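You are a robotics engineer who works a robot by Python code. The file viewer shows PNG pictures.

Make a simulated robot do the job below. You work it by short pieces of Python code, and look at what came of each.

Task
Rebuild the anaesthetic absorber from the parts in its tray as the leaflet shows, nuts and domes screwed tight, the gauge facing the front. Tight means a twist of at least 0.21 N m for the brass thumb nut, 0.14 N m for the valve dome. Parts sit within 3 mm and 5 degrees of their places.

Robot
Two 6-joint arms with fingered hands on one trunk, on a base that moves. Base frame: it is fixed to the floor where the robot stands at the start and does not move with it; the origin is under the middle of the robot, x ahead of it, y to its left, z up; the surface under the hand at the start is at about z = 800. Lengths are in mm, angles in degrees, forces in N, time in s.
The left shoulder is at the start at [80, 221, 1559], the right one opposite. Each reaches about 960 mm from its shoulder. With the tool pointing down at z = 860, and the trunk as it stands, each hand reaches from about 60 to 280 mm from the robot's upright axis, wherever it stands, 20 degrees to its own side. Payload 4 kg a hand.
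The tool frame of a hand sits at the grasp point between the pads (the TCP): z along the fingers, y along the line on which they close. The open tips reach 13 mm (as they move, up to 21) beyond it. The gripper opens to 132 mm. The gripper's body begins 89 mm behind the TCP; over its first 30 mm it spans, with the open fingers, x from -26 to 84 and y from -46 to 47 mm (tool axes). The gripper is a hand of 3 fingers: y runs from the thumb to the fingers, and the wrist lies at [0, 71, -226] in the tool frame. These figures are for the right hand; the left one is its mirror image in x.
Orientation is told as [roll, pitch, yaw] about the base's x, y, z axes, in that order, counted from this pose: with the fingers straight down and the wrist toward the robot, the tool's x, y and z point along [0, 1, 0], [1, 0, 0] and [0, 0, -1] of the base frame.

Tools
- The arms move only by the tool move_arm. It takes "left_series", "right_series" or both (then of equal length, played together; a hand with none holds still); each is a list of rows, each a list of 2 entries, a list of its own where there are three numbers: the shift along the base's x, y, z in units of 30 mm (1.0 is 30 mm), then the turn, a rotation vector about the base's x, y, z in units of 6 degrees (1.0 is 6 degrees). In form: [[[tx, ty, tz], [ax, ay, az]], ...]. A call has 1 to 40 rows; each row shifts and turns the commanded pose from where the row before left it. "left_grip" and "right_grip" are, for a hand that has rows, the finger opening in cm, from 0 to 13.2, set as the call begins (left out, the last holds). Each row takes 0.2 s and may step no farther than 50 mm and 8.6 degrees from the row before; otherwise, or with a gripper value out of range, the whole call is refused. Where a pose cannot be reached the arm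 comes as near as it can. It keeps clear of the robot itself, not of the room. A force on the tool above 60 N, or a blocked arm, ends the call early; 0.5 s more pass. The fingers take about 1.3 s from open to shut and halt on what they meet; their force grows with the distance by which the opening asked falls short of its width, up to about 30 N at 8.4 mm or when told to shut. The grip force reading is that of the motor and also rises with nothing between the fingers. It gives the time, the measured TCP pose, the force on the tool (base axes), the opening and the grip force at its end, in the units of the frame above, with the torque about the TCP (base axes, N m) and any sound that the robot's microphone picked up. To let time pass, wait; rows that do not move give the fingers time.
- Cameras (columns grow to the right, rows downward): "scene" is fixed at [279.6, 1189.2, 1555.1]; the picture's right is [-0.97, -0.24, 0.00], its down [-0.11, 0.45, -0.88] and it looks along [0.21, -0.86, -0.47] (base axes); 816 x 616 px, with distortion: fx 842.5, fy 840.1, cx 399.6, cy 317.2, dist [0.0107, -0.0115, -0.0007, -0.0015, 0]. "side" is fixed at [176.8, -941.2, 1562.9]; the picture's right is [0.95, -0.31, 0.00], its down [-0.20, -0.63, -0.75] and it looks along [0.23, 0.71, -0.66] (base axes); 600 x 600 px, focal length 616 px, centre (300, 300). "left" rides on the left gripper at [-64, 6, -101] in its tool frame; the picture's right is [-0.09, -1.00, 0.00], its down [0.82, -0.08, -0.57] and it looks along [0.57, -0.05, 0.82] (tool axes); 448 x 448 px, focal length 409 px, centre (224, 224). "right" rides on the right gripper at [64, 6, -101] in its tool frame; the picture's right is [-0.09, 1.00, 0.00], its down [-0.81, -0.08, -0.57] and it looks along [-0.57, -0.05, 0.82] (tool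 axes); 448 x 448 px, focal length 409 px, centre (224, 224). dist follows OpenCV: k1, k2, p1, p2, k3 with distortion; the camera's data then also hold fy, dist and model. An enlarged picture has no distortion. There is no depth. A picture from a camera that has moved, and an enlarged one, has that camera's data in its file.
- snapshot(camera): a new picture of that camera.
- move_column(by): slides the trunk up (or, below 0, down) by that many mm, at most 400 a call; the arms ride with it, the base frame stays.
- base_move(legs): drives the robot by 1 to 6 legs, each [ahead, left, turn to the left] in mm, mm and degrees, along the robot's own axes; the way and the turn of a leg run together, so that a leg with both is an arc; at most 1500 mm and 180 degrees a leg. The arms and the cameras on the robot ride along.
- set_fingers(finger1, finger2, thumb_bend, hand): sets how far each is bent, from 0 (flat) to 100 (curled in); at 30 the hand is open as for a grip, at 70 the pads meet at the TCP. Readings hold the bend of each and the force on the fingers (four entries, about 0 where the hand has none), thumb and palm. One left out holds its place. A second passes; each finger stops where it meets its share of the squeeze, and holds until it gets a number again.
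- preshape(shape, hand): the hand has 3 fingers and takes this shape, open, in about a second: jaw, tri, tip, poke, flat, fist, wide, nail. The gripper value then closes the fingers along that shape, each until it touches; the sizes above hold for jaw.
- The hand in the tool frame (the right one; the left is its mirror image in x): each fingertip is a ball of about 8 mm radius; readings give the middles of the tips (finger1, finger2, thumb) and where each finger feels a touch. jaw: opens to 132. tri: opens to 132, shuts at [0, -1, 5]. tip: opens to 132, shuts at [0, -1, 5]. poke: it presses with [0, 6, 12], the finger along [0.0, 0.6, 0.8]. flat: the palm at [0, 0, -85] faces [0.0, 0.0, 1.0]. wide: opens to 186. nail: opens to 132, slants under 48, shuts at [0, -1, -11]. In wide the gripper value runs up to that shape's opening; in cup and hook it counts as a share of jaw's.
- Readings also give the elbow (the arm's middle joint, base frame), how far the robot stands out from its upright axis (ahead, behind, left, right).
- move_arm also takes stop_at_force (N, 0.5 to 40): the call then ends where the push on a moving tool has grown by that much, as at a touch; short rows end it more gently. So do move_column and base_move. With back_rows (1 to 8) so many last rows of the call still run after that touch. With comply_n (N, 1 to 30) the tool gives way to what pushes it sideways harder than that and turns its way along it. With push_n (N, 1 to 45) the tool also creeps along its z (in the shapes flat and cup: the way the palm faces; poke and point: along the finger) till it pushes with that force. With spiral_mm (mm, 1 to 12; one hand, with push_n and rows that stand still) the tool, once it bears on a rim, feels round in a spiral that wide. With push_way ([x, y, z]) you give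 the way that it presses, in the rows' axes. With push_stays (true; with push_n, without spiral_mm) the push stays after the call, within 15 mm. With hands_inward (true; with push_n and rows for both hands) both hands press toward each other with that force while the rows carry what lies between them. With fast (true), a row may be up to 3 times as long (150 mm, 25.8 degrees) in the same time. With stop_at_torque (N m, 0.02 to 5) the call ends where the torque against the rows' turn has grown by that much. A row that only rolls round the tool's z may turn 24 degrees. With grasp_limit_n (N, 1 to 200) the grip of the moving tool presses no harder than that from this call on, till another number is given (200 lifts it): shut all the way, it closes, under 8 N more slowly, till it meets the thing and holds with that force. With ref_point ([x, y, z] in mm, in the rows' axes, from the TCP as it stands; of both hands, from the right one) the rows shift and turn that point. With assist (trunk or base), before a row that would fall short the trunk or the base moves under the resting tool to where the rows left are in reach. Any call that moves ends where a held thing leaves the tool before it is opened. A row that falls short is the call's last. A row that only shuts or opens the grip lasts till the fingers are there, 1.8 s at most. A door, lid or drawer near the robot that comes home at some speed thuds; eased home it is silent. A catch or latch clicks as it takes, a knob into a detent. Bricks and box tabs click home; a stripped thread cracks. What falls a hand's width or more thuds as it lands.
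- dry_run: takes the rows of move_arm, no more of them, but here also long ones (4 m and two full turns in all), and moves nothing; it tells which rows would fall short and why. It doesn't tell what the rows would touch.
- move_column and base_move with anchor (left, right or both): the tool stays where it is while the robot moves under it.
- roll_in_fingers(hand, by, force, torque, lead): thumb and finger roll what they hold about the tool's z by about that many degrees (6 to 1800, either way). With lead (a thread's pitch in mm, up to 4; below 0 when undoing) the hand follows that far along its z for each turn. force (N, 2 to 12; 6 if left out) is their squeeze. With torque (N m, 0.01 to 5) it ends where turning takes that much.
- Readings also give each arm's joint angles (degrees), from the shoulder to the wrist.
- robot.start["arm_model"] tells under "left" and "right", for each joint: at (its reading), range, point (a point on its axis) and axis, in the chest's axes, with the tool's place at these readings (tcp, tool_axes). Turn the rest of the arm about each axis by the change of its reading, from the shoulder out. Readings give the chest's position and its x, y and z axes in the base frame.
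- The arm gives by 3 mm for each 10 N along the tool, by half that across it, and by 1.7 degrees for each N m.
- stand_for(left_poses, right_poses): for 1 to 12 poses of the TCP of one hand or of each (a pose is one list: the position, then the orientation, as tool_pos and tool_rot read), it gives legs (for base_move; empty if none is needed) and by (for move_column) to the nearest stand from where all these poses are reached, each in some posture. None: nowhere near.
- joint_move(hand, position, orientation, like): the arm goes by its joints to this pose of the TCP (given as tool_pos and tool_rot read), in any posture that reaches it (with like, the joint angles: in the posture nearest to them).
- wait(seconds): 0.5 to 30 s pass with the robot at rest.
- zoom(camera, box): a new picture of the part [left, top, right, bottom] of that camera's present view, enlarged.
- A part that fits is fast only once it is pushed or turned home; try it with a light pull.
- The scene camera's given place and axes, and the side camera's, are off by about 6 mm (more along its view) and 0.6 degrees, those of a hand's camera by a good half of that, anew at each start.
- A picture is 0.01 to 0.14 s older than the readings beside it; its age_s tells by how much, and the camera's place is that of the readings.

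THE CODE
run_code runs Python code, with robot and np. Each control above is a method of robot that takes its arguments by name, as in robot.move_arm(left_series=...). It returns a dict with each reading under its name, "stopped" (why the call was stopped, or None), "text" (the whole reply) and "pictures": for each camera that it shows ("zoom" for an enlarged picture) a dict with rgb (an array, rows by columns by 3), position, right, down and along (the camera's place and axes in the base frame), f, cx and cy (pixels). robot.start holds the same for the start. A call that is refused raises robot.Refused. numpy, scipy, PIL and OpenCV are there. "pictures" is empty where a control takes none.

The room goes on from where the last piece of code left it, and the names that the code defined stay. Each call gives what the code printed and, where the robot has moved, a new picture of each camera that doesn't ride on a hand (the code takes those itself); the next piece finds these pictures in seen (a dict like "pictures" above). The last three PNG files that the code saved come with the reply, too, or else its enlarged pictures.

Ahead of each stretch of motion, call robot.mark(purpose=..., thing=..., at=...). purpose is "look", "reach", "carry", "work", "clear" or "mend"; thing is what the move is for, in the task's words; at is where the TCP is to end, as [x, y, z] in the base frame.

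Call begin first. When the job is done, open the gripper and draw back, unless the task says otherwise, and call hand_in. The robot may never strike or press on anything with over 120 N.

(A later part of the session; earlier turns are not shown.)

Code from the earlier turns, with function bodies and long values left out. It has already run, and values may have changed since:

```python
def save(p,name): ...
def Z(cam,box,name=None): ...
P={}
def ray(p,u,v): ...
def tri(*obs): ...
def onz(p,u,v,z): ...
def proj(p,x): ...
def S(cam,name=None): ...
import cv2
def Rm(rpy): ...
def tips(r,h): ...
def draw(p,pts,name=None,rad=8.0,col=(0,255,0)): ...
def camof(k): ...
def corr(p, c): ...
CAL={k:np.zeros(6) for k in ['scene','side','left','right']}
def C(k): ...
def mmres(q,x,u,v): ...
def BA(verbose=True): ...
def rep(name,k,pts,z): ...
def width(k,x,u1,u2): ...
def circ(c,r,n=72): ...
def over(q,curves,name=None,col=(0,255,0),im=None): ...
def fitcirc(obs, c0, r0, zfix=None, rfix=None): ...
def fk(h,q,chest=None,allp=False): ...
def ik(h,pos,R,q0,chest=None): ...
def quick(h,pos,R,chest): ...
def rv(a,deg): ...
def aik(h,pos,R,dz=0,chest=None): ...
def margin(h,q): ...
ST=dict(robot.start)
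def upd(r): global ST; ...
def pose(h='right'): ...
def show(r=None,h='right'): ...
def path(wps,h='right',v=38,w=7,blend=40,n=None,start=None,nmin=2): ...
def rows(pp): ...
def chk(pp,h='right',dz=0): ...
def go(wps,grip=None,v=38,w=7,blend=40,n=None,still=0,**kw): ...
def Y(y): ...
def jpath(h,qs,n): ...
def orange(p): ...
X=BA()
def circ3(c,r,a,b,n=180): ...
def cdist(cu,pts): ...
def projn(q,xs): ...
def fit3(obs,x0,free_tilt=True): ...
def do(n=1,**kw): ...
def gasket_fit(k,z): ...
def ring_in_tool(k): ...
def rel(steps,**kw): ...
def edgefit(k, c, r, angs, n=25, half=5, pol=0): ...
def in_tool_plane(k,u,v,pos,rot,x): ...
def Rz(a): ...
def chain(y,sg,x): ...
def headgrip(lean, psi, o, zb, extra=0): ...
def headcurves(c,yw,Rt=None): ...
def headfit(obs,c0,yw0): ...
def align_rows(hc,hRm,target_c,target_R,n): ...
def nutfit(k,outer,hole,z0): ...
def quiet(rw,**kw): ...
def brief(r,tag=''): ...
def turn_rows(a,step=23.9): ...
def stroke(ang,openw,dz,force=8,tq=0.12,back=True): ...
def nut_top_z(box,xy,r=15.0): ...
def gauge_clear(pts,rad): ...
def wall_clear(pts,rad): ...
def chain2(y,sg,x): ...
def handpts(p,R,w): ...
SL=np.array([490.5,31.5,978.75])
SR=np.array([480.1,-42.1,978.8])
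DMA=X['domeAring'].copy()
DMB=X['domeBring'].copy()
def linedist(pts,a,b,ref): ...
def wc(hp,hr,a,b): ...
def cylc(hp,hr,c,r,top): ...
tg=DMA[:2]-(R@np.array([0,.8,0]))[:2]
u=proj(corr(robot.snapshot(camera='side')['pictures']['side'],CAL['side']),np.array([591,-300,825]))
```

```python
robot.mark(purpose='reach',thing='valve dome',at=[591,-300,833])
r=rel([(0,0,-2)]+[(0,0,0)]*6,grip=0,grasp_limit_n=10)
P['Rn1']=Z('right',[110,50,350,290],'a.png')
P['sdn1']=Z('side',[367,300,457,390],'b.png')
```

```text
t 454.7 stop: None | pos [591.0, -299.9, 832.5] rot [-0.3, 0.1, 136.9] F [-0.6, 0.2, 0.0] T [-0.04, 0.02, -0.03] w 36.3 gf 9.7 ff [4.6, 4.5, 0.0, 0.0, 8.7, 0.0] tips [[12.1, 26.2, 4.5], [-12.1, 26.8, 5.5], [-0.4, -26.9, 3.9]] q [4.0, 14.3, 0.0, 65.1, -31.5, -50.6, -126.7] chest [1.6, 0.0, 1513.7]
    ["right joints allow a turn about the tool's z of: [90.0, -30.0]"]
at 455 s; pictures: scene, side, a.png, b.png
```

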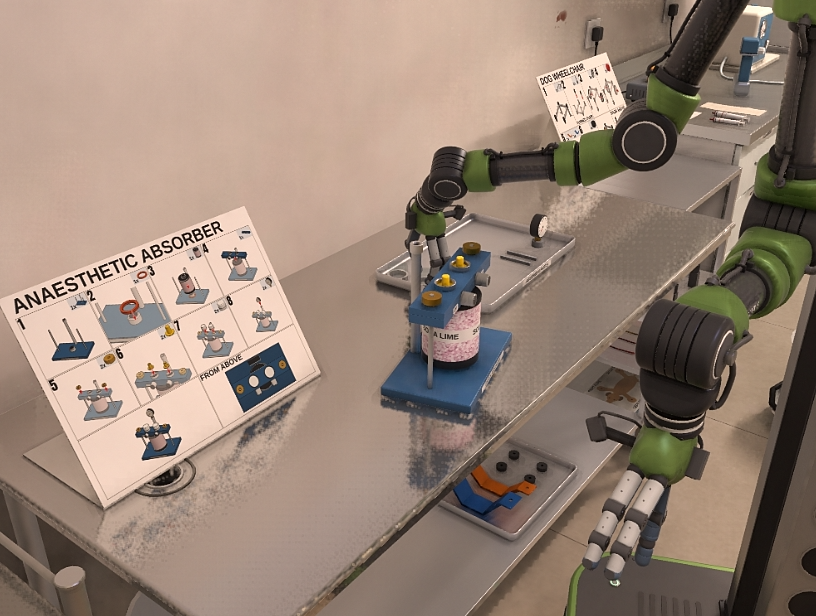

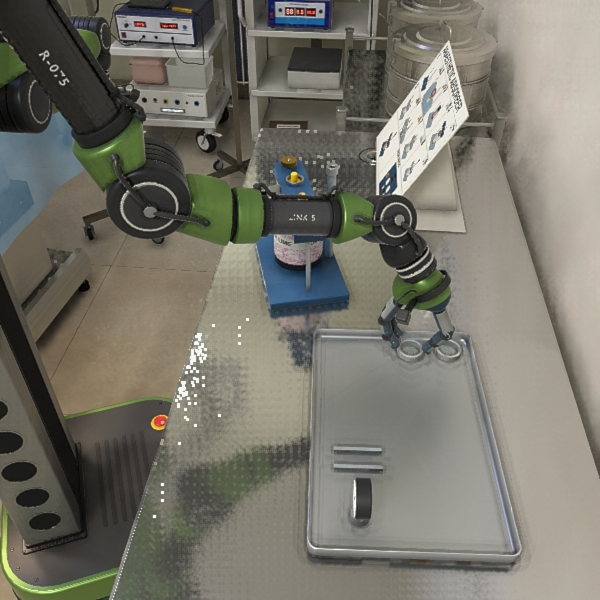

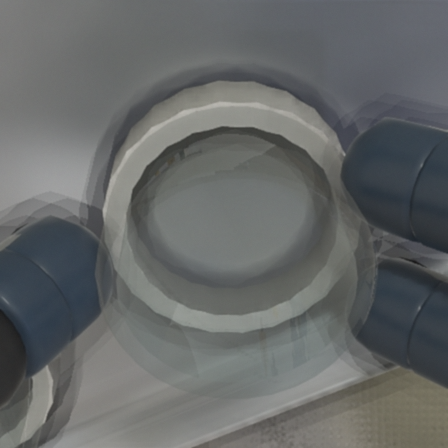

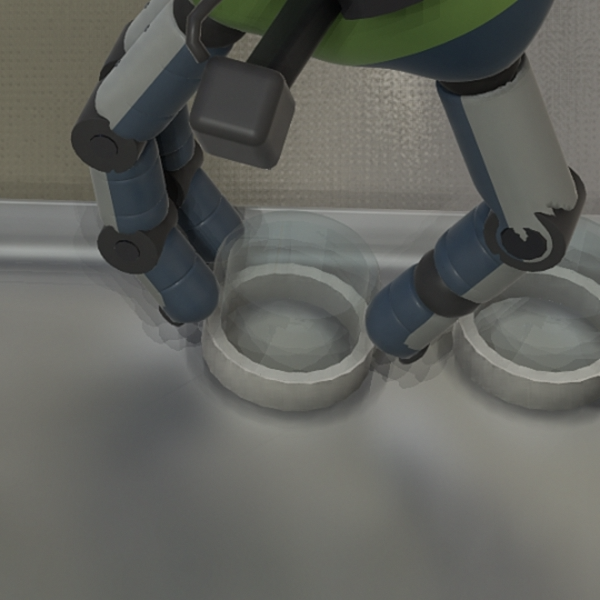

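```python
for dz in (0,40,66):
    for S_ in (SL,SR):
        print(dz,S_,[(y,int(margin('right',aik('right',[S_[0],S_[1],999],Y(y),dz,ST['chest position'])))) for y in range(90,215,10)])
for dz in (0,66):
    print(dz,[(y,int(margin('right',aik('right',[SL[0],SL[1],1045],Y(y),dz,ST['chest position'])))) for y in range(90,215,10)])
print(X.keys())
```

```text
0 [490.5   31.5  978.75] [(90, -8), (100, -3), (110, 1), (120, 6), (130, 12), (140, 18), (150, 24), (160, 29), (170, 34), (180, 27), (190, 16), (200, 5), (210, -6)]
0 [480.1 -42.1 978.8] [(90, -7), (100, -2), (110, 3), (120, 8), (130, 14), (140, 20), (150, 26), (160, 31), (170, 29), (180, 19), (190, 8), (200, -3), (210, 0)]
40 [490.5   31.5  978.75] [(90, -3), (100, 1), (110, 6), (120, 11), (130, 17), (140, 23), (150, 29), (160, 34), (170, 40), (180, 29), (190, 18), (200, 6), (210, -6)]
40 [480.1 -42.1 978.8] [(90, -3), (100, 2), (110, 7), (120, 13), (130, 19), (140, 25), (150, 31), (160, 37), (170, 32), (180, 21), (190, 9), (200, -3), (210, 0)]
66 [490.5   31.5  978.75] [(90, 0), (100, 4), (110, 9), (120, 15), (130, 20), (140, 26), (150, 32), (160, 38), (170, 42), (180, 31), (190, 19), (200, 7), (210, -6)]
66 [480.1 -42.1 978.8] [(90, 0), (100, 5), (110, 11), (120, 17), (130, 23), (140, 29), (150, 35), (160, 40), (170, 34), (180, 23), (190, 10), (200, -2), (210, 0)]
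0 [(90, -14), (100, -9), (110, -3), (120, 1), (130, 7), (140, 12), (150, 18), (160, 23), (170, 27), (180, 24), (190, 14), (200, 4), (210, -6)]
66 [(90, -6), (100, -1), (110, 3), (120, 9), (130, 15), (140, 20), (150, 26), (160, 32), (170, 37), (180, 28), (190, 17), (200, 5), (210, -6)]
dict_keys(['spigot', 'rodLbase', 'rodRbase', 'rodLtop', 'rodRtop', 'post', 'postbase', 'cFL', 'cBL', 'cFR', 'nutA', 'nutB', 'discA', 'discB', 'headholeL', 'headcFL', 'headcBL', 'domeBring', 'domeAring', 'gasket', 'seatL', 'portL'])
at 455 s; pictures: none, as the robot has not moved
```

```python
p,R=pose()
wps=[(p+[0,0,70],Y(139)),([520,-220,1048],Y(165)),([488,-60,1048],Y(186)),([491.5,31.7,1048],Y(194)),([491.5,31.7,1022],Y(195))]
chk(path(wps,blend=30))
robot.mark(purpose='carry',thing='valve dome',at=[491.5,31.7,999])
r=go(wps,blend=30,v=36,still=1)
P['sc_d1']=Z('scene',[412,232,478,298],'a.png')
P['sd_d1']=Z('side',[262,132,328,198],'b.png')
P['R_d1']=Z('right',[110,30,350,270],'c.png')
```

```text
n 16 margins [45, 43, 39, 35, 27, 21, 15, 10, 7, 7, 7, 8, 7, 9, 9, 10, 10] max joint step 8.7 end q [ -33.99    7.45    0.    105.64  -12.4   -75.11 -161.92]
t 458.7 stop: None | pos [491.6, 33.0, 1021.0] rot [0.2, -0.3, -165.2] F [-0.4, -0.2, 0.6] T [0.0, 0.03, -0.01] w 36.1 gf 10.7 ff [4.5, 4.5, 0.0, 0.0, 8.5, 0.0] tips [[12.1, 26.2, 4.5], [-12.1, 26.8, 5.5], [-0.4, -26.9, 3.9]] q [-34.5, 7.5, 0.0, 106.0, -13.1, -75.8, -161.4] chest [1.7, 0.9, 1512.7]
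    ["right joints allow a turn about the tool's z of: [80.0, -10.0]"]
at 459 s; pictures: scene, side, a.png, b.png, c.png
```

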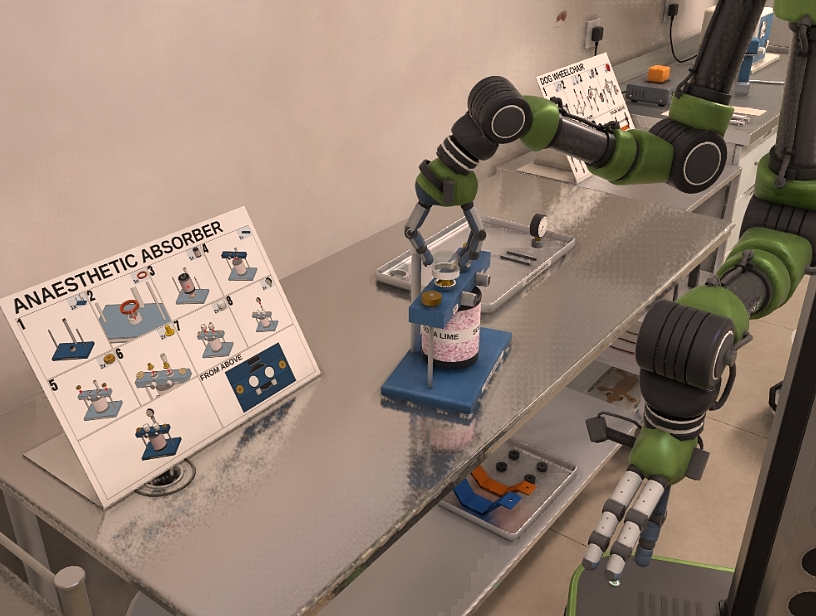

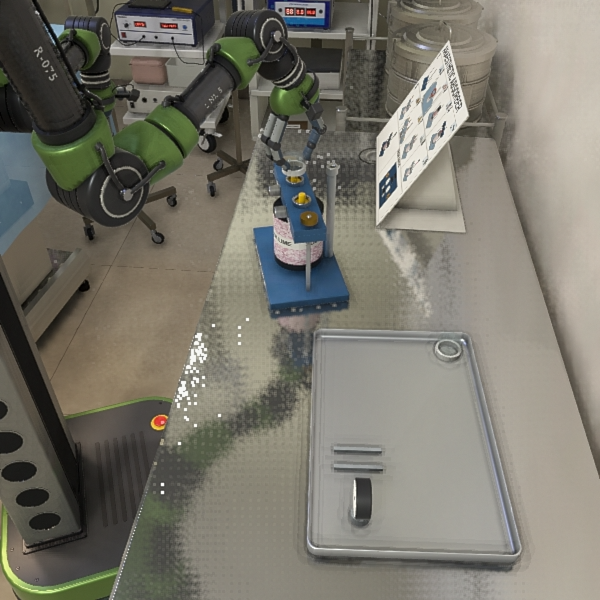

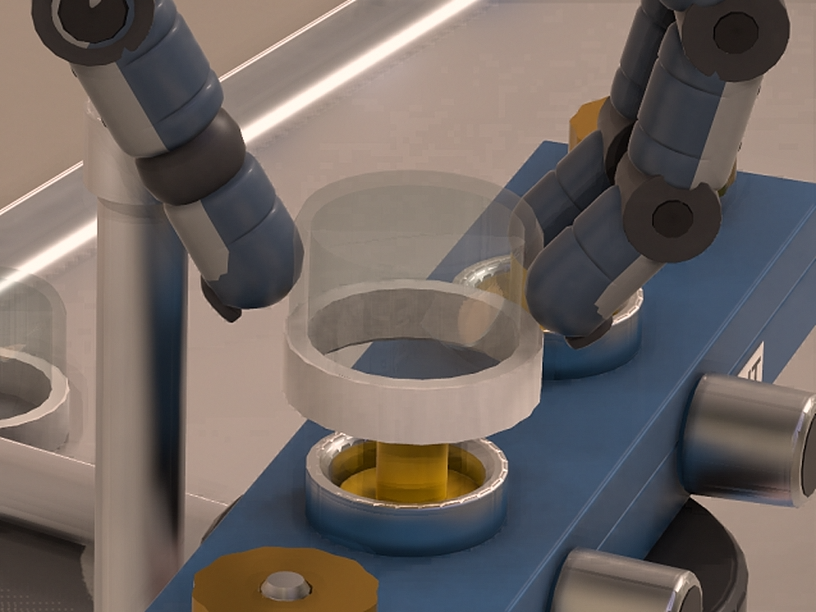

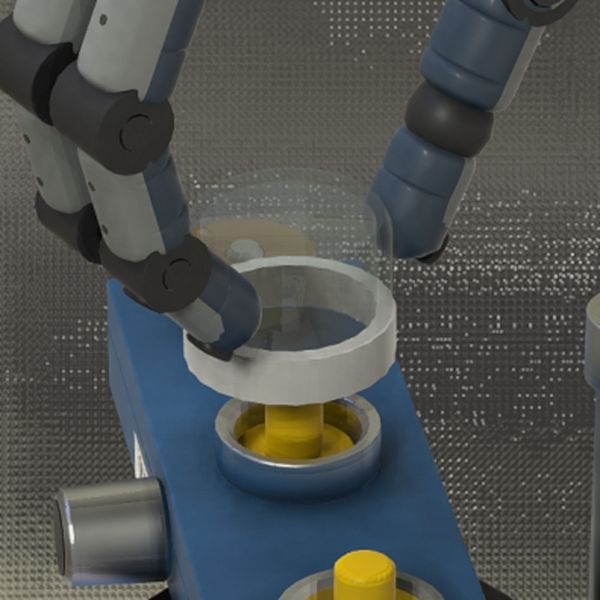

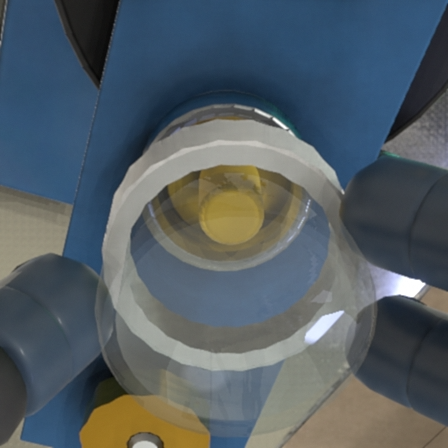

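```python
cs,cd=C('sc_d1'),C('sd_d1')
x,e=fit3([(cs,17.5,np.array([(308,331),(413,289),(413,379),(340,299),(350,368),(480,365)],float)),(cs,21.5,np.array([(283.5,337),(543,338),(414,391),(413,280)],float)),
          (cd,17.5,np.array([(376,305),(293,264),(293,349),(340,337),(345,276)],float)),(cd,21.5,np.array([(396.5,308),(293,256),(293,360),(350,349)],float))],[488,32,1003])
print(x,e)
x2,e2=fit3([(cs,17,np.array([(305,467),(508,469),(407,512),(340,501),(475,501)],float)),(cd,17,np.array([(215,428),(381,426),(298,470),(250,462),(350,459)],float))],[490,31,979],free_tilt=False)
print(x2,e2)
for k,q,n in (('s',cs,'a.png'),('d',cd,'b.png')):
    nrm=np.array([x[3],x[4],1]);
    im=over(q,[circ3(x[:3],17.5,x[3],x[4]),circ3(x[:3],21.5,x[3],x[4]),circ3(x[:3]-[0,0,10],21.5,x[3],x[4])])
    over(q,[circ(x2[:3],17)],n,col=(255,0,0),im=im)
```

```text
[ 489.83   34.34 1004.21   -0.32    0.64] 0.26054900820863264
[490.71  31.47 977.94   0.     0.  ] 0.11450951642609415
at 459 s; pictures: a.png, b.png
```

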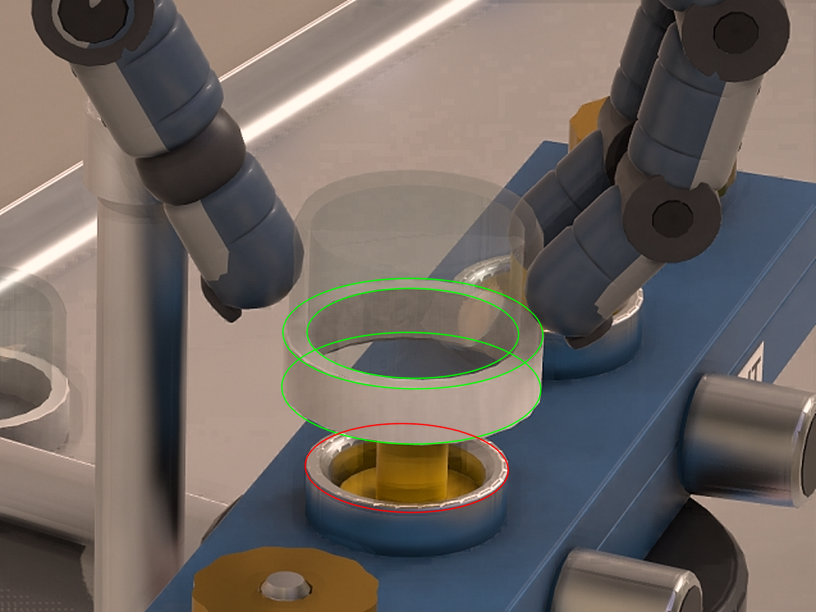

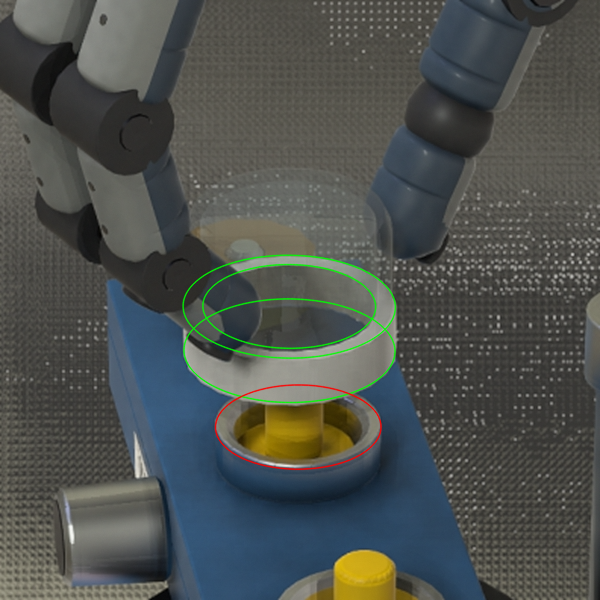

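```python
r=rel([(0.6,-1.9,-7),(0.3,-0.9,-6.5),(0,0,0)])
P['sc_d2']=Z('scene',[412,232,478,298],'a.png')
P['sd_d2']=Z('side',[262,132,328,198],'b.png')
pred=x[:3]+[0.9,-2.8,-13.5]
for k,n in (('sc_d2','a.png'),('sd_d2','b.png')):
    q=C(k);im=over(q,[circ(pred,17.5),circ(pred,21.5),circ(pred-[0,0,10],21.5)]);over(q,[circ(x2[:3]-[0,0,8],17)],n,col=(255,0,0),im=im)
```

```text
t 459.5 stop: None | pos [492.7, 30.2, 1008.8] rot [0.1, -0.3, -165.2] F [-0.1, -0.5, -1.1] T [-0.01, 0.02, 0.04] w 36.1 gf 9.9 ff [4.5, 4.4, 0.0, 0.0, 8.5, 0.0] tips [[12.1, 26.2, 4.5], [-12.1, 26.8, 5.5], [-0.4, -26.9, 3.9]] q [-34.2, 6.9, 0.0, 104.5, -13.0, -73.6, -161.2] chest [1.7, 0.9, 1512.7]
    ["right joints allow a turn about the tool's z of: [80.0, -10.0]"]
at 459 s; pictures: scene, side, a.png, b.png
```

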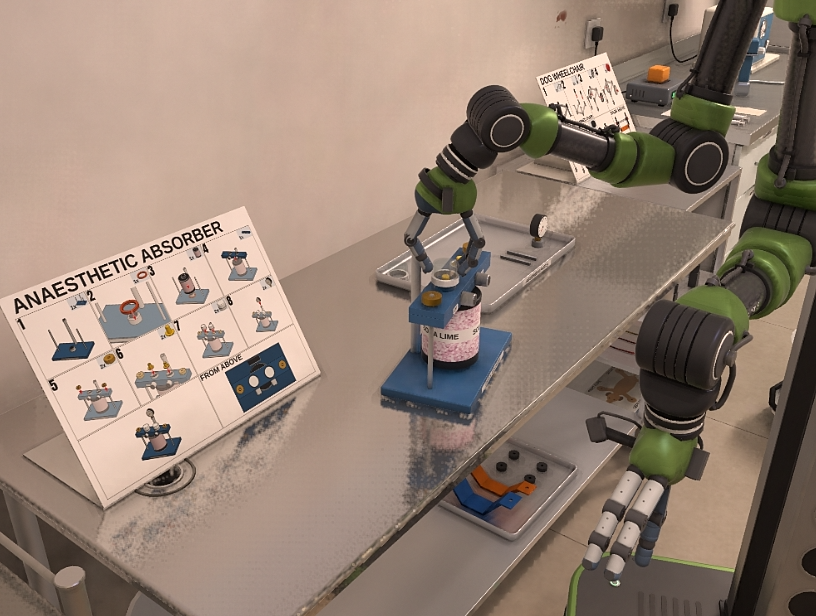

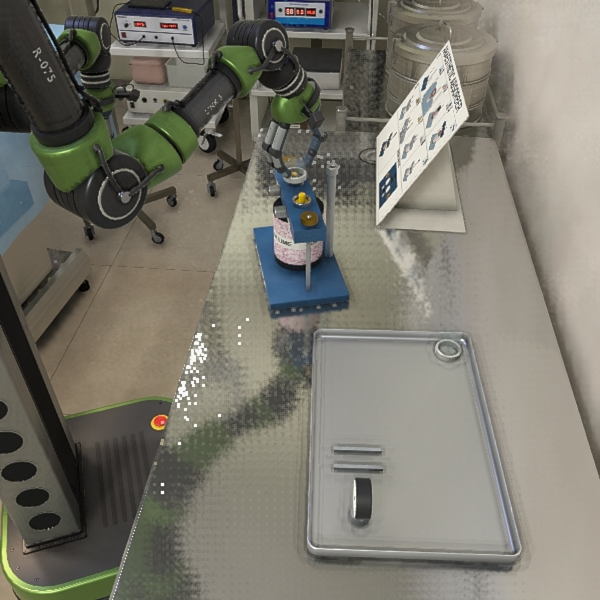

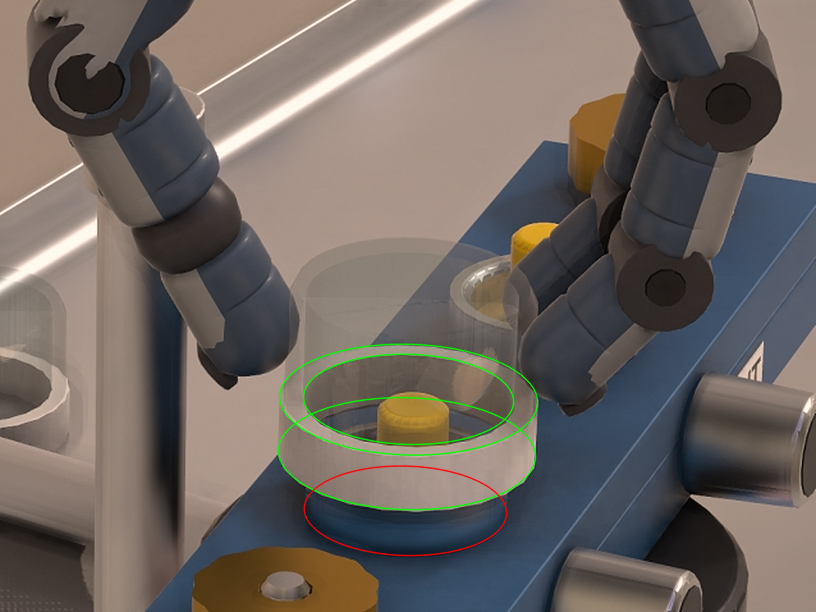

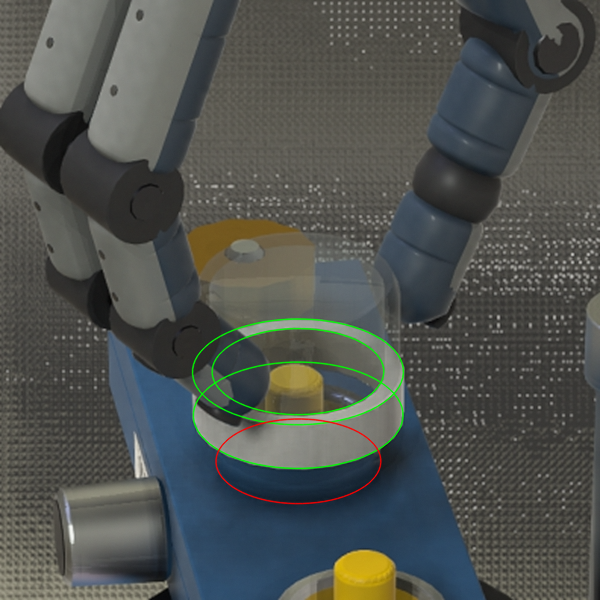

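```python
r=rel([(0,0,-1.5)]*8,stop_at_force=3)
def ringfit(bs,bd,c,tag):
    P['sc_'+tag]=Z('scene',bs);P['sd_'+tag]=Z('side',bd)
    for k,n in (('sc_'+tag,'a.png'),('sd_'+tag,'b.png')):
        q=C(k);c=np.array(c,float);over(q,[circ(c,17.5),circ(c,21.5),circ(c-[0,0,10],21.5)],n)
zt=pred[2]+(r['right_tool_pos'][2]-1008.3)
print(zt)
ringfit([412,232,478,298],[262,132,328,198],[pred[0],pred[1],zt],'d3')
```

```text
t 460.9 stop: stopped in row 5 (right hand): the force on the tool changed by as much as was asked; the commanded pose now lies on the row's line, as far along as the tool got | pos [492.6, 31.4, 1004.0] rot [0.1, -0.4, -165.2] F [-1.5, 1.2, 0.1] T [-0.02, 0.05, -0.03] w 35.9 gf 10.5 ff [4.6, 5.4, 0.0, 0.0, 8.6, 0.0] tips [[12.1, 26.2, 4.5], [-12.1, 26.8, 5.5], [-0.4, -26.9, 3.9]] q [-34.0, 6.7, 0.0, 103.9, -12.9, -72.9, -161.1] chest [1.5, 1.3, 1512.7]
    ["right joints allow a turn about the tool's z of: [80.0, -10.0]", "stopped in row 5 (right hand): the force on the tool changed by as much as was asked; the commanded pose now lies on the row's line, as far along as the tool got"]
986.4055884950392
at 461 s; pictures: scene, side, a.png, b.png
```

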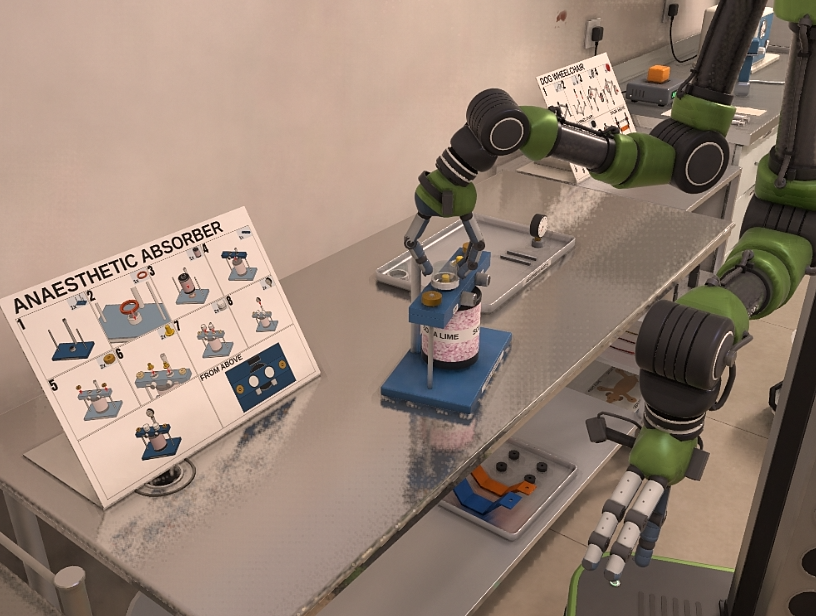

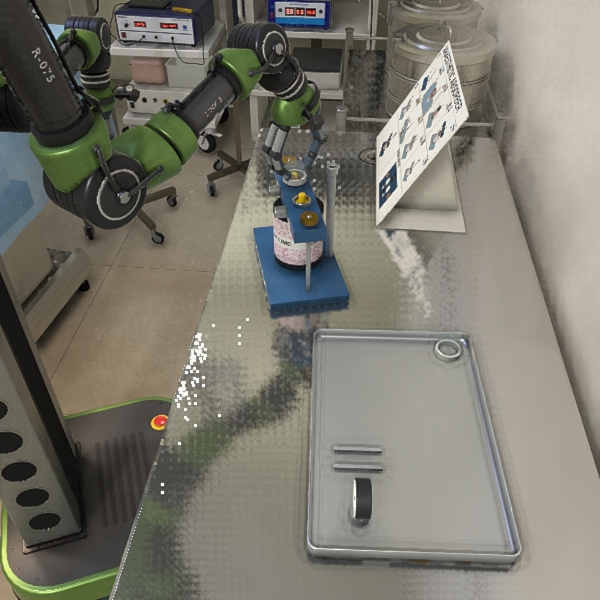

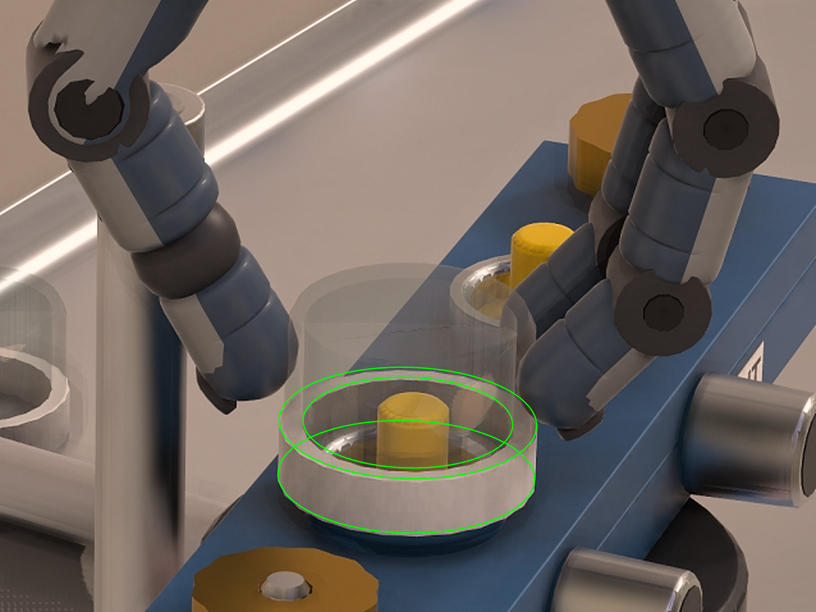

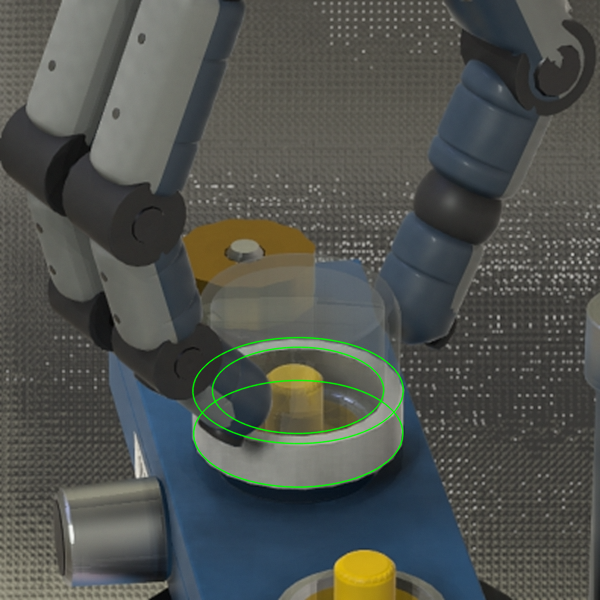

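```python
def refp():
    p,R=pose();v=R@np.array([0,1.2,0]);return [float(v[0]),float(v[1]),0.0]
robot.mark(purpose='work',thing='valve dome',at=[491.6,31.5,998])
r=quiet([(0,0,-0.6)]+[(0,0,-0.08,0,0,-8.1)]*9,ref_point=refp(),stop_at_torque=0.1);brief(r)
ringfit([412,232,478,298],[262,132,328,198],[pred[0],pred[1],985.5],'d4')
```

```text
t 463.4 None [491.0, 28.3, 1002.0] [0.4, -0.3, 121.9] F [-4.8, 0.7, 2.1] T [0.04, 0.05, 0.05] w 35.6 ff [6.0, 5.4, 8.0] []
at 463 s; pictures: scene, side, a.png, b.png
```

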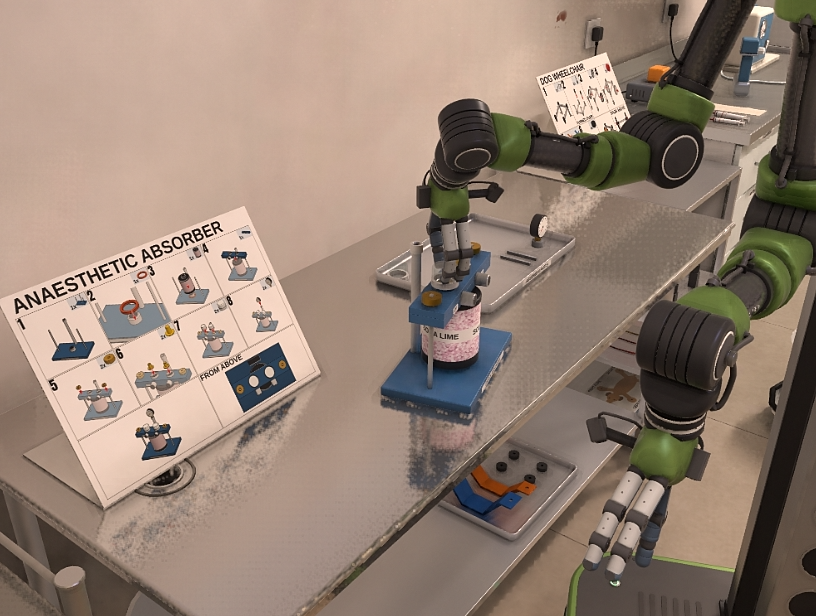

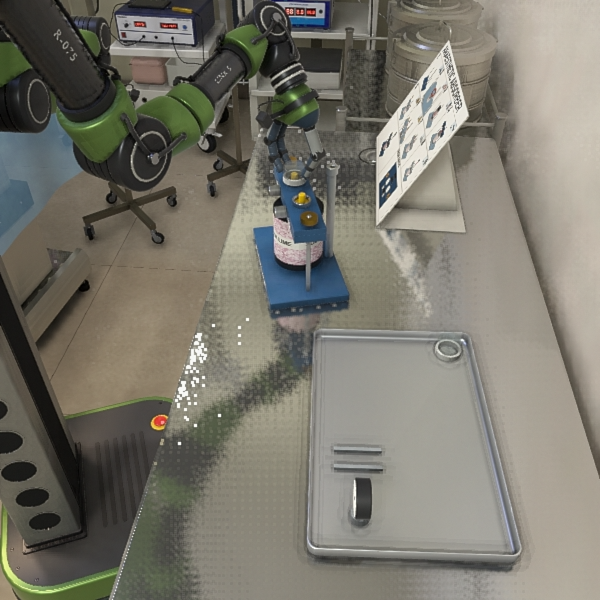

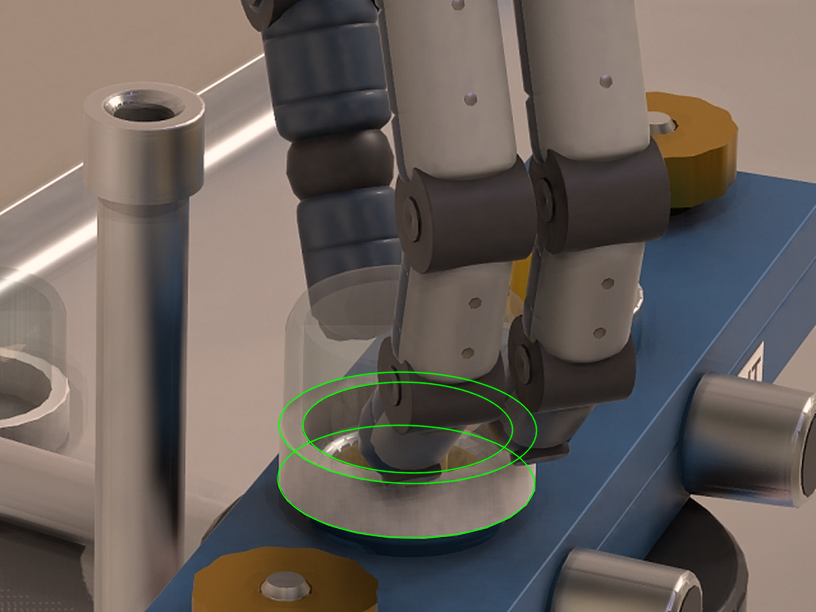

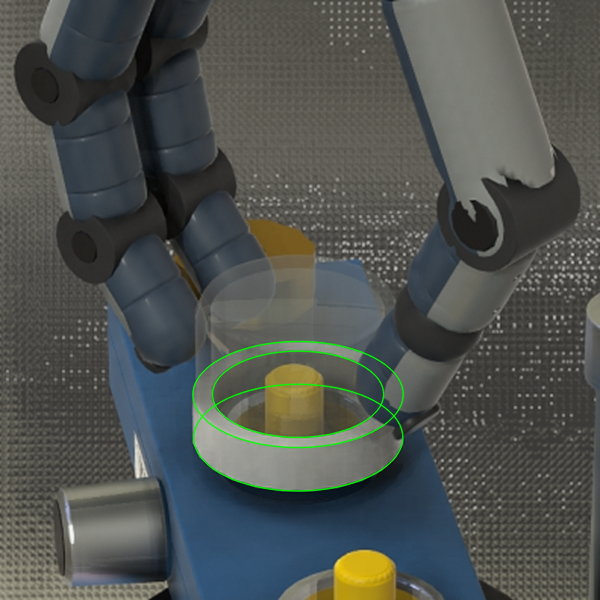

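```python
def back(ang,openw=45,d=(0,0,0)):
    st=[tuple(d)]+turn_rows(ang)
    r=quiet(st,grip=openw);brief(r,'back');return r
def fwd(ang,force=8,tq=0.09,dz=0.5):
    st=[(0,0,-dz)]+[(0,0,0)]*2+turn_rows(-ang)
    r=quiet(st,grip=0,grasp_limit_n=force,stop_at_torque=tq);brief(r,'turn');return r
r=back(71.5,d=(-0.4,0.6,0.4))
r=fwd(71.5)
if not r['stopped']:
    r=back(71.5);r=fwd(71.5)
ringfit([412,232,478,298],[262,132,328,198],[pred[0],pred[1],984.5],'d5')
```

```text
back t 465.8 None [492.7, 29.9, 1003.0] [0.1, -0.1, -166.7] F [1.3, -0.3, 0.1] T [-0.03, -0.02, -0.01] w 44.9 ff [0.0, 0.0, 0.1] []
turn t 467.8 None [490.1, 28.8, 1002.5] [0.4, 0.1, 121.6] F [-3.1, 1.5, -0.2] T [0.06, 0.05, 0.04] w 36.8 ff [5.1, 4.5, 6.4] []
back t 469.9 None [491.3, 29.6, 1001.0] [0.4, 0.1, -166.3] F [-0.4, -0.2, 0.1] T [0.02, 0.0, -0.02] w 45.4 ff [0.0, 0.0, 0.1] []
turn t 471.9 None [489.9, 29.7, 1000.3] [0.3, -0.1, 122.2] F [-5.3, 1.3, 0.0] T [0.06, 0.04, 0.03] w 36.7 ff [4.3, 4.4, 5.8] []
at 472 s; pictures: scene, side, a.png, b.png
```

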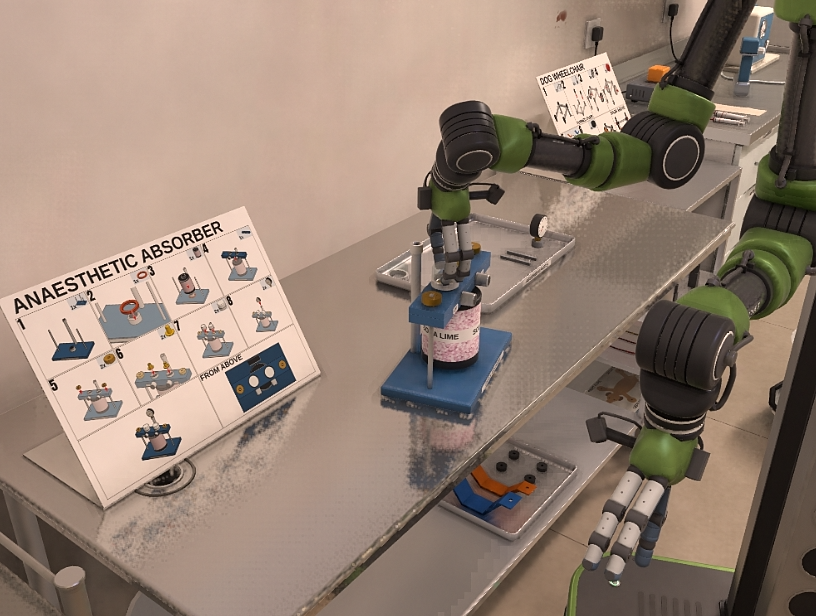

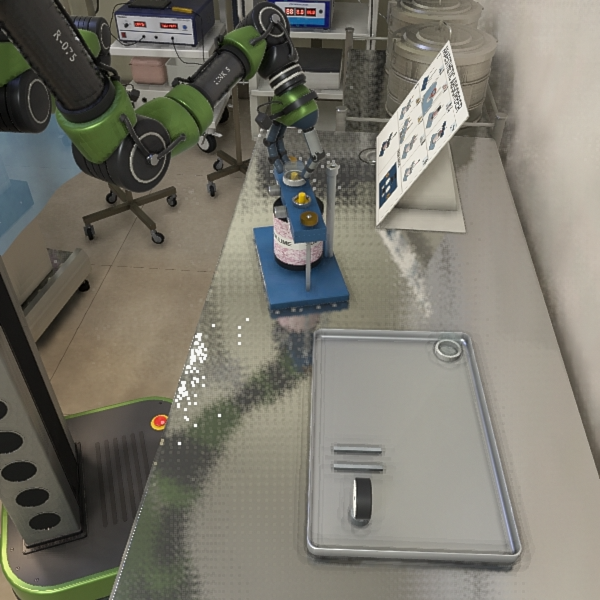

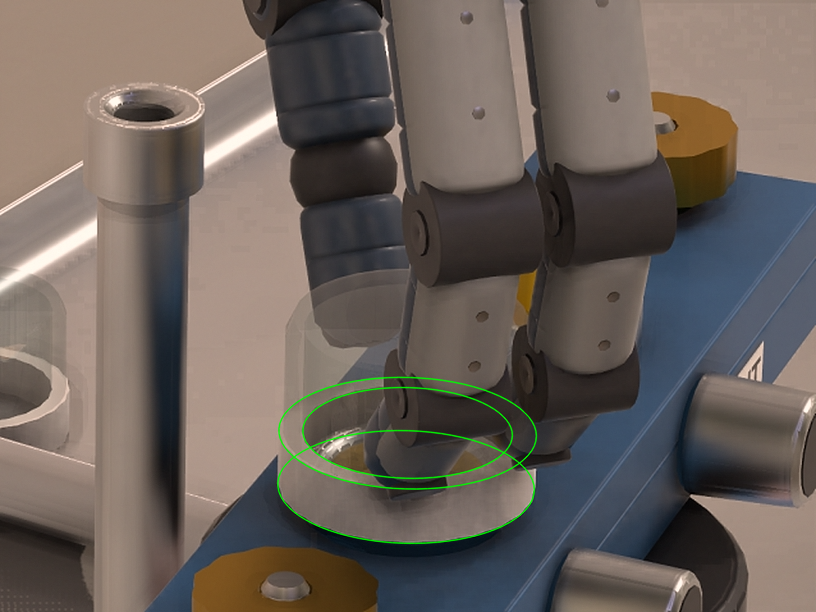

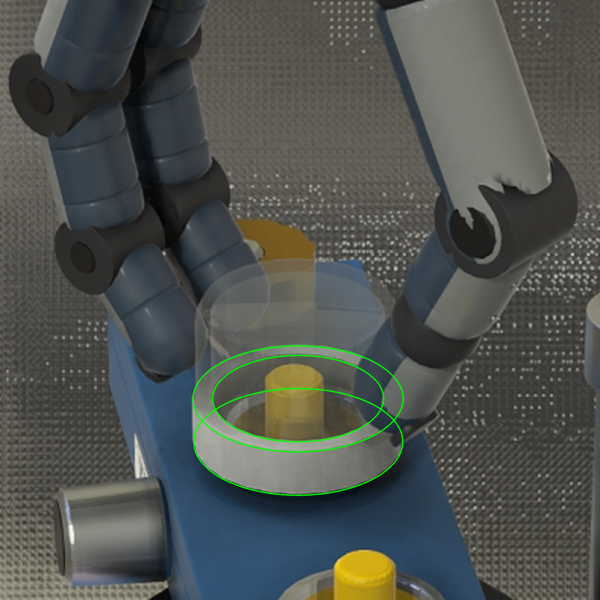

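```python
print(X['rodLtop'],X['rodRtop'])
def ringz(bs,c,zs):
    q=corr(Z('scene',bs),CAL['scene']);g=cv2.GaussianBlur(q['rgb'][...,0].astype(np.float32),(0,0),1.0)
    ang=np.radians(np.linspace(55,135,30));best=[]
    from scipy.ndimage import map_coordinates
    for z in zs:
        pts=np.c_[c[0]+21.4*np.cos(ang),c[1]+21.4*np.sin(ang),np.full(len(ang),z)]
        u=np.array([proj(q,x) for x in pts])-0.5
        best.append(np.mean(map_coordinates(g,[u[:,1]-1.5,u[:,0]],order=1)-map_coordinates(g,[u[:,1]+1.5,u[:,0]],order=1)))
    return round(float(zs[int(np.argmax(best))]),2)
zs=np.arange(968,978,0.05);bL=[412,232,478,298]
print('ring bottom',ringz(bL,pred,zs))
for i in range(4):
    r=back(71.5,d=(-0.5,0.1,0) if i==0 else (0,0,0));r=fwd(71.5,dz=0.3)
    print('ring bottom',ringz(bL,pred,zs))
    if r['stopped']: break
ringfit(bL,[262,132,328,198],[pred[0],pred[1],ringz(bL,pred,zs)+10],'d6')
```

```text
[498.69  93.14 986.13] [ 472.09 -104.91  986.04]
ring bottom 974.55
back t 474.9 None [490.4, 28.4, 1001.8] [0.2, 0.0, -166.6] F [0.4, 0.5, -0.4] T [0.0, -0.03, -0.01] w 43.8 ff [0.0, 0.0, 0.0] []
turn t 476.9 None [487.9, 28.3, 1001.7] [0.2, 0.0, 122.3] F [-3.3, -0.4, -0.7] T [0.03, 0.06, 0.06] w 36.4 ff [4.2, 4.6, 7.5] []
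ring bottom 974.15
back t 479.1 None [492.1, 29.8, 1001.0] [0.4, 0.1, -166.7] F [0.1, -0.1, -1.0] T [0.0, 0.0, 0.0] w 44.8 ff [0.0, 0.1, 0.0] []
turn t 481.1 None [489.6, 30.4, 1000.9] [0.3, -0.1, 121.7] F [-4.4, 0.7, 0.8] T [0.05, 0.03, 0.02] w 36.4 ff [4.2, 4.6, 5.7] []
ring bottom 973.8
back t 484.1 None [492.0, 28.3, 1001.2] [0.2, -0.2, -166.4] F [-1.9, 0.9, 0.1] T [0.0, 0.0, 0.03] w 44.5 ff [0.0, 0.0, 0.1] []
turn t 486.1 None [488.9, 29.4, 1000.7] [0.4, 0.0, 121.6] F [-4.4, 1.2, 0.2] T [0.03, 0.03, 0.0] w 35.1 ff [4.6, 5.6, 7.1] []
ring bottom 973.4
back t 488.9 None [491.3, 28.4, 1002.0] [0.2, -0.2, -166.3] F [0.2, 0.5, -0.7] T [-0.03, -0.01, -0.03] w 44.7 ff [0.1, 0.1, 0.0] []
turn t 490.9 None [490.1, 28.9, 1001.1] [0.4, -0.1, 121.9] F [-4.5, -1.5, 1.2] T [0.06, 0.03, 0.07] w 36.6 ff [4.4, 3.9, 6.5] []
ring bottom 972.95
at 491 s; pictures: scene, side, a.png, b.png
```

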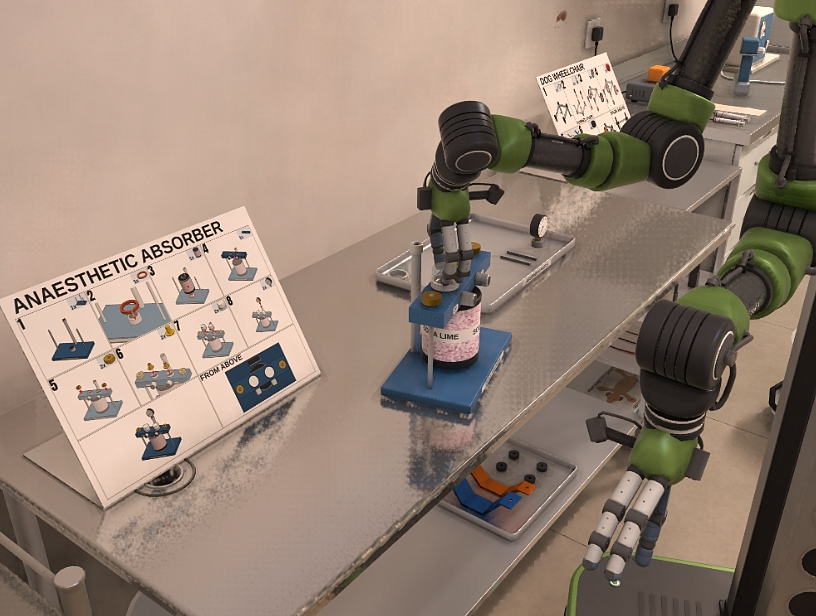

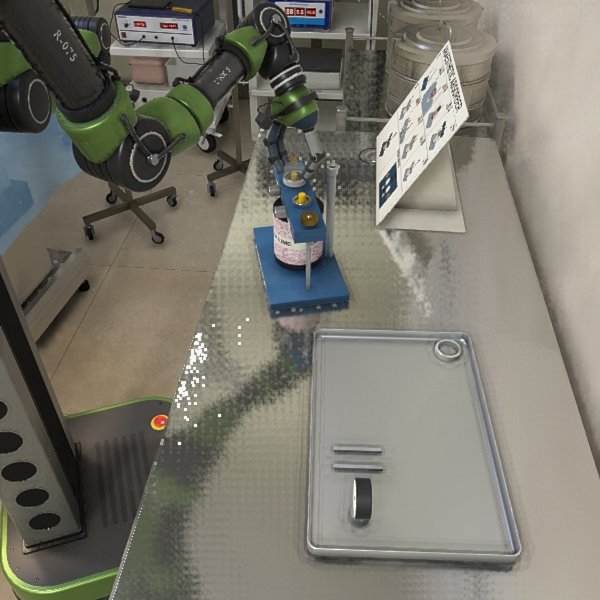

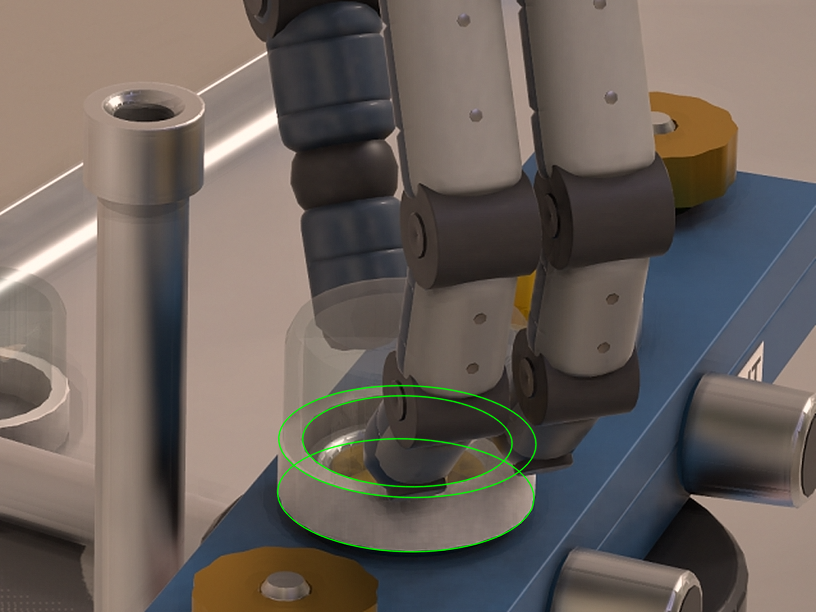

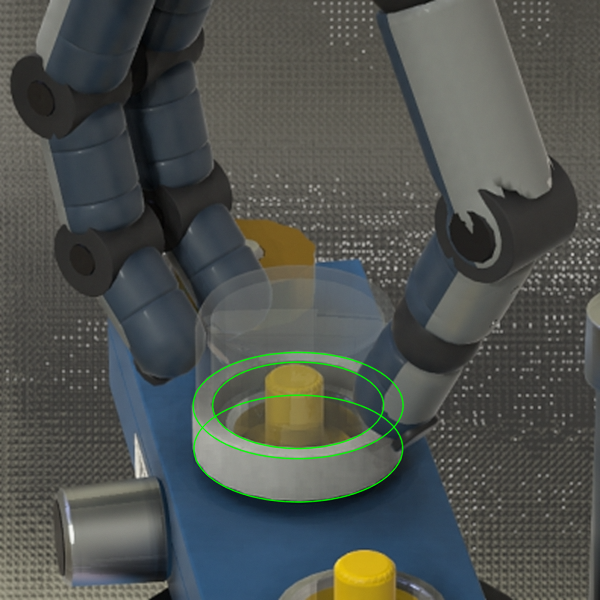

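```python
zprev=972.95
for i in range(9):
    r=back(71.5,d=(-0.3,0,-0.4) if i<3 else (0,0,-0.2));r=fwd(71.5,dz=0.3,tq=0.1)
    zz=ringz(bL,pred,zs);print('ring bottom',zz)
    if r['stopped'] or zprev-zz<0.25 or r['right_wrist_torque'][2]>0.1: break
    zprev=zz
ringfit(bL,[262,132,328,198],[pred[0],pred[1],zz+10],'d7')
```

```text
back t 492.7 None [491.0, 29.2, 1000.0] [0.2, 0.0, -166.3] F [-0.2, -0.2, 0.0] T [0.02, -0.01, 0.03] w 45.6 ff [0.1, 0.1, 0.0] []
turn t 494.7 None [490.1, 30.1, 999.4] [0.4, 0.2, 121.8] F [-3.0, 2.3, 0.4] T [0.05, 0.02, 0.07] w 36.7 ff [4.9, 3.9, 5.7] []
ring bottom 972.6
back t 496.9 None [490.9, 28.8, 1000.4] [0.5, 0.0, -166.4] F [-0.3, -0.6, -0.9] T [0.0, 0.0, -0.01] w 44.5 ff [0.0, 0.1, 0.0] []
turn t 498.9 None [490.7, 29.6, 999.8] [0.2, 0.0, 121.8] F [-4.6, -0.1, 0.1] T [0.07, 0.03, 0.02] w 36.0 ff [4.3, 4.7, 6.4] []
ring bottom 972.2
back t 501.0 None [490.4, 28.2, 999.5] [0.2, 0.2, -166.4] F [-0.4, 0.0, 0.6] T [0.01, 0.02, 0.01] w 44.5 ff [0.0, 0.0, 0.0] []
turn t 503.0 None [488.9, 29.5, 998.1] [0.2, 0.1, 121.8] F [-4.0, 1.2, -0.2] T [0.07, 0.04, 0.08] w 35.1 ff [4.9, 5.0, 6.2] []
ring bottom 971.8
back t 505.4 None [491.5, 28.5, 997.9] [0.2, -0.1, -166.7] F [0.3, 0.1, -0.1] T [0.02, -0.02, 0.04] w 44.9 ff [0.0, 0.0, 0.0] []
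turn t 507.4 None [488.3, 29.3, 997.4] [0.4, -0.1, 121.8] F [-4.1, 0.6, 0.2] T [0.05, 0.01, 0.03] w 35.7 ff [5.3, 4.5, 6.3] []
ring bottom 971.4
back t 509.7 None [489.9, 27.9, 999.0] [0.3, 0.0, -166.6] F [0.0, -0.4, -0.1] T [0.06, 0.01, -0.01] w 44.7 ff [0.0, 0.1, 0.0] []
turn t 512.1 None [488.9, 29.7, 997.3] [0.2, -0.1, 122.1] F [-2.5, -0.3, 0.5] T [0.01, 0.01, 0.04] w 36.1 ff [4.6, 4.8, 6.9] []
ring bottom 971.05
back t 514.2 None [490.5, 30.1, 996.7] [0.3, 0.1, -166.7] F [-0.8, -0.1, -0.1] T [-0.01, -0.03, -0.03] w 43.9 ff [0.0, 0.1, 0.0] []
turn t 516.2 None [490.0, 30.5, 996.3] [0.3, -0.3, 121.8] F [-3.7, 3.6, -0.2] T [0.08, 0.02, 0.05] w 36.1 ff [4.9, 5.3, 5.5] []
ring bottom 970.7
back t 518.6 None [491.4, 28.7, 995.7] [0.3, -0.1, -166.6] F [0.2, 0.6, -0.5] T [0.0, 0.02, -0.01] w 46.2 ff [0.0, 0.0, 0.0] []
turn t 520.8 None [488.4, 30.1, 996.9] [0.2, -0.1, 121.9] F [-4.2, 1.0, -0.2] T [0.03, 0.06, 0.01] w 35.5 ff [5.2, 4.5, 5.7] []
ring bottom 970.3
back t 523.3 None [490.0, 28.5, 997.6] [0.3, -0.1, -166.6] F [-0.5, -0.2, 0.0] T [0.01, 0.0, -0.02] w 44.8 ff [0.2, 0.1, 0.0] []
turn t 525.6 stopped in row 6 (right hand): the torque grew by the amount asked; th [488.2, 28.6, 996.2] [0.3, -0.1, 122.2] F [-2.5, -0.1, 0.6] T [0.01, 0.03, 0.1] w 36.7 ff [4.6, 3.5, 5.3] []
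ring bottom 969.9
at 526 s; pictures: scene, side, a.png, b.png
```

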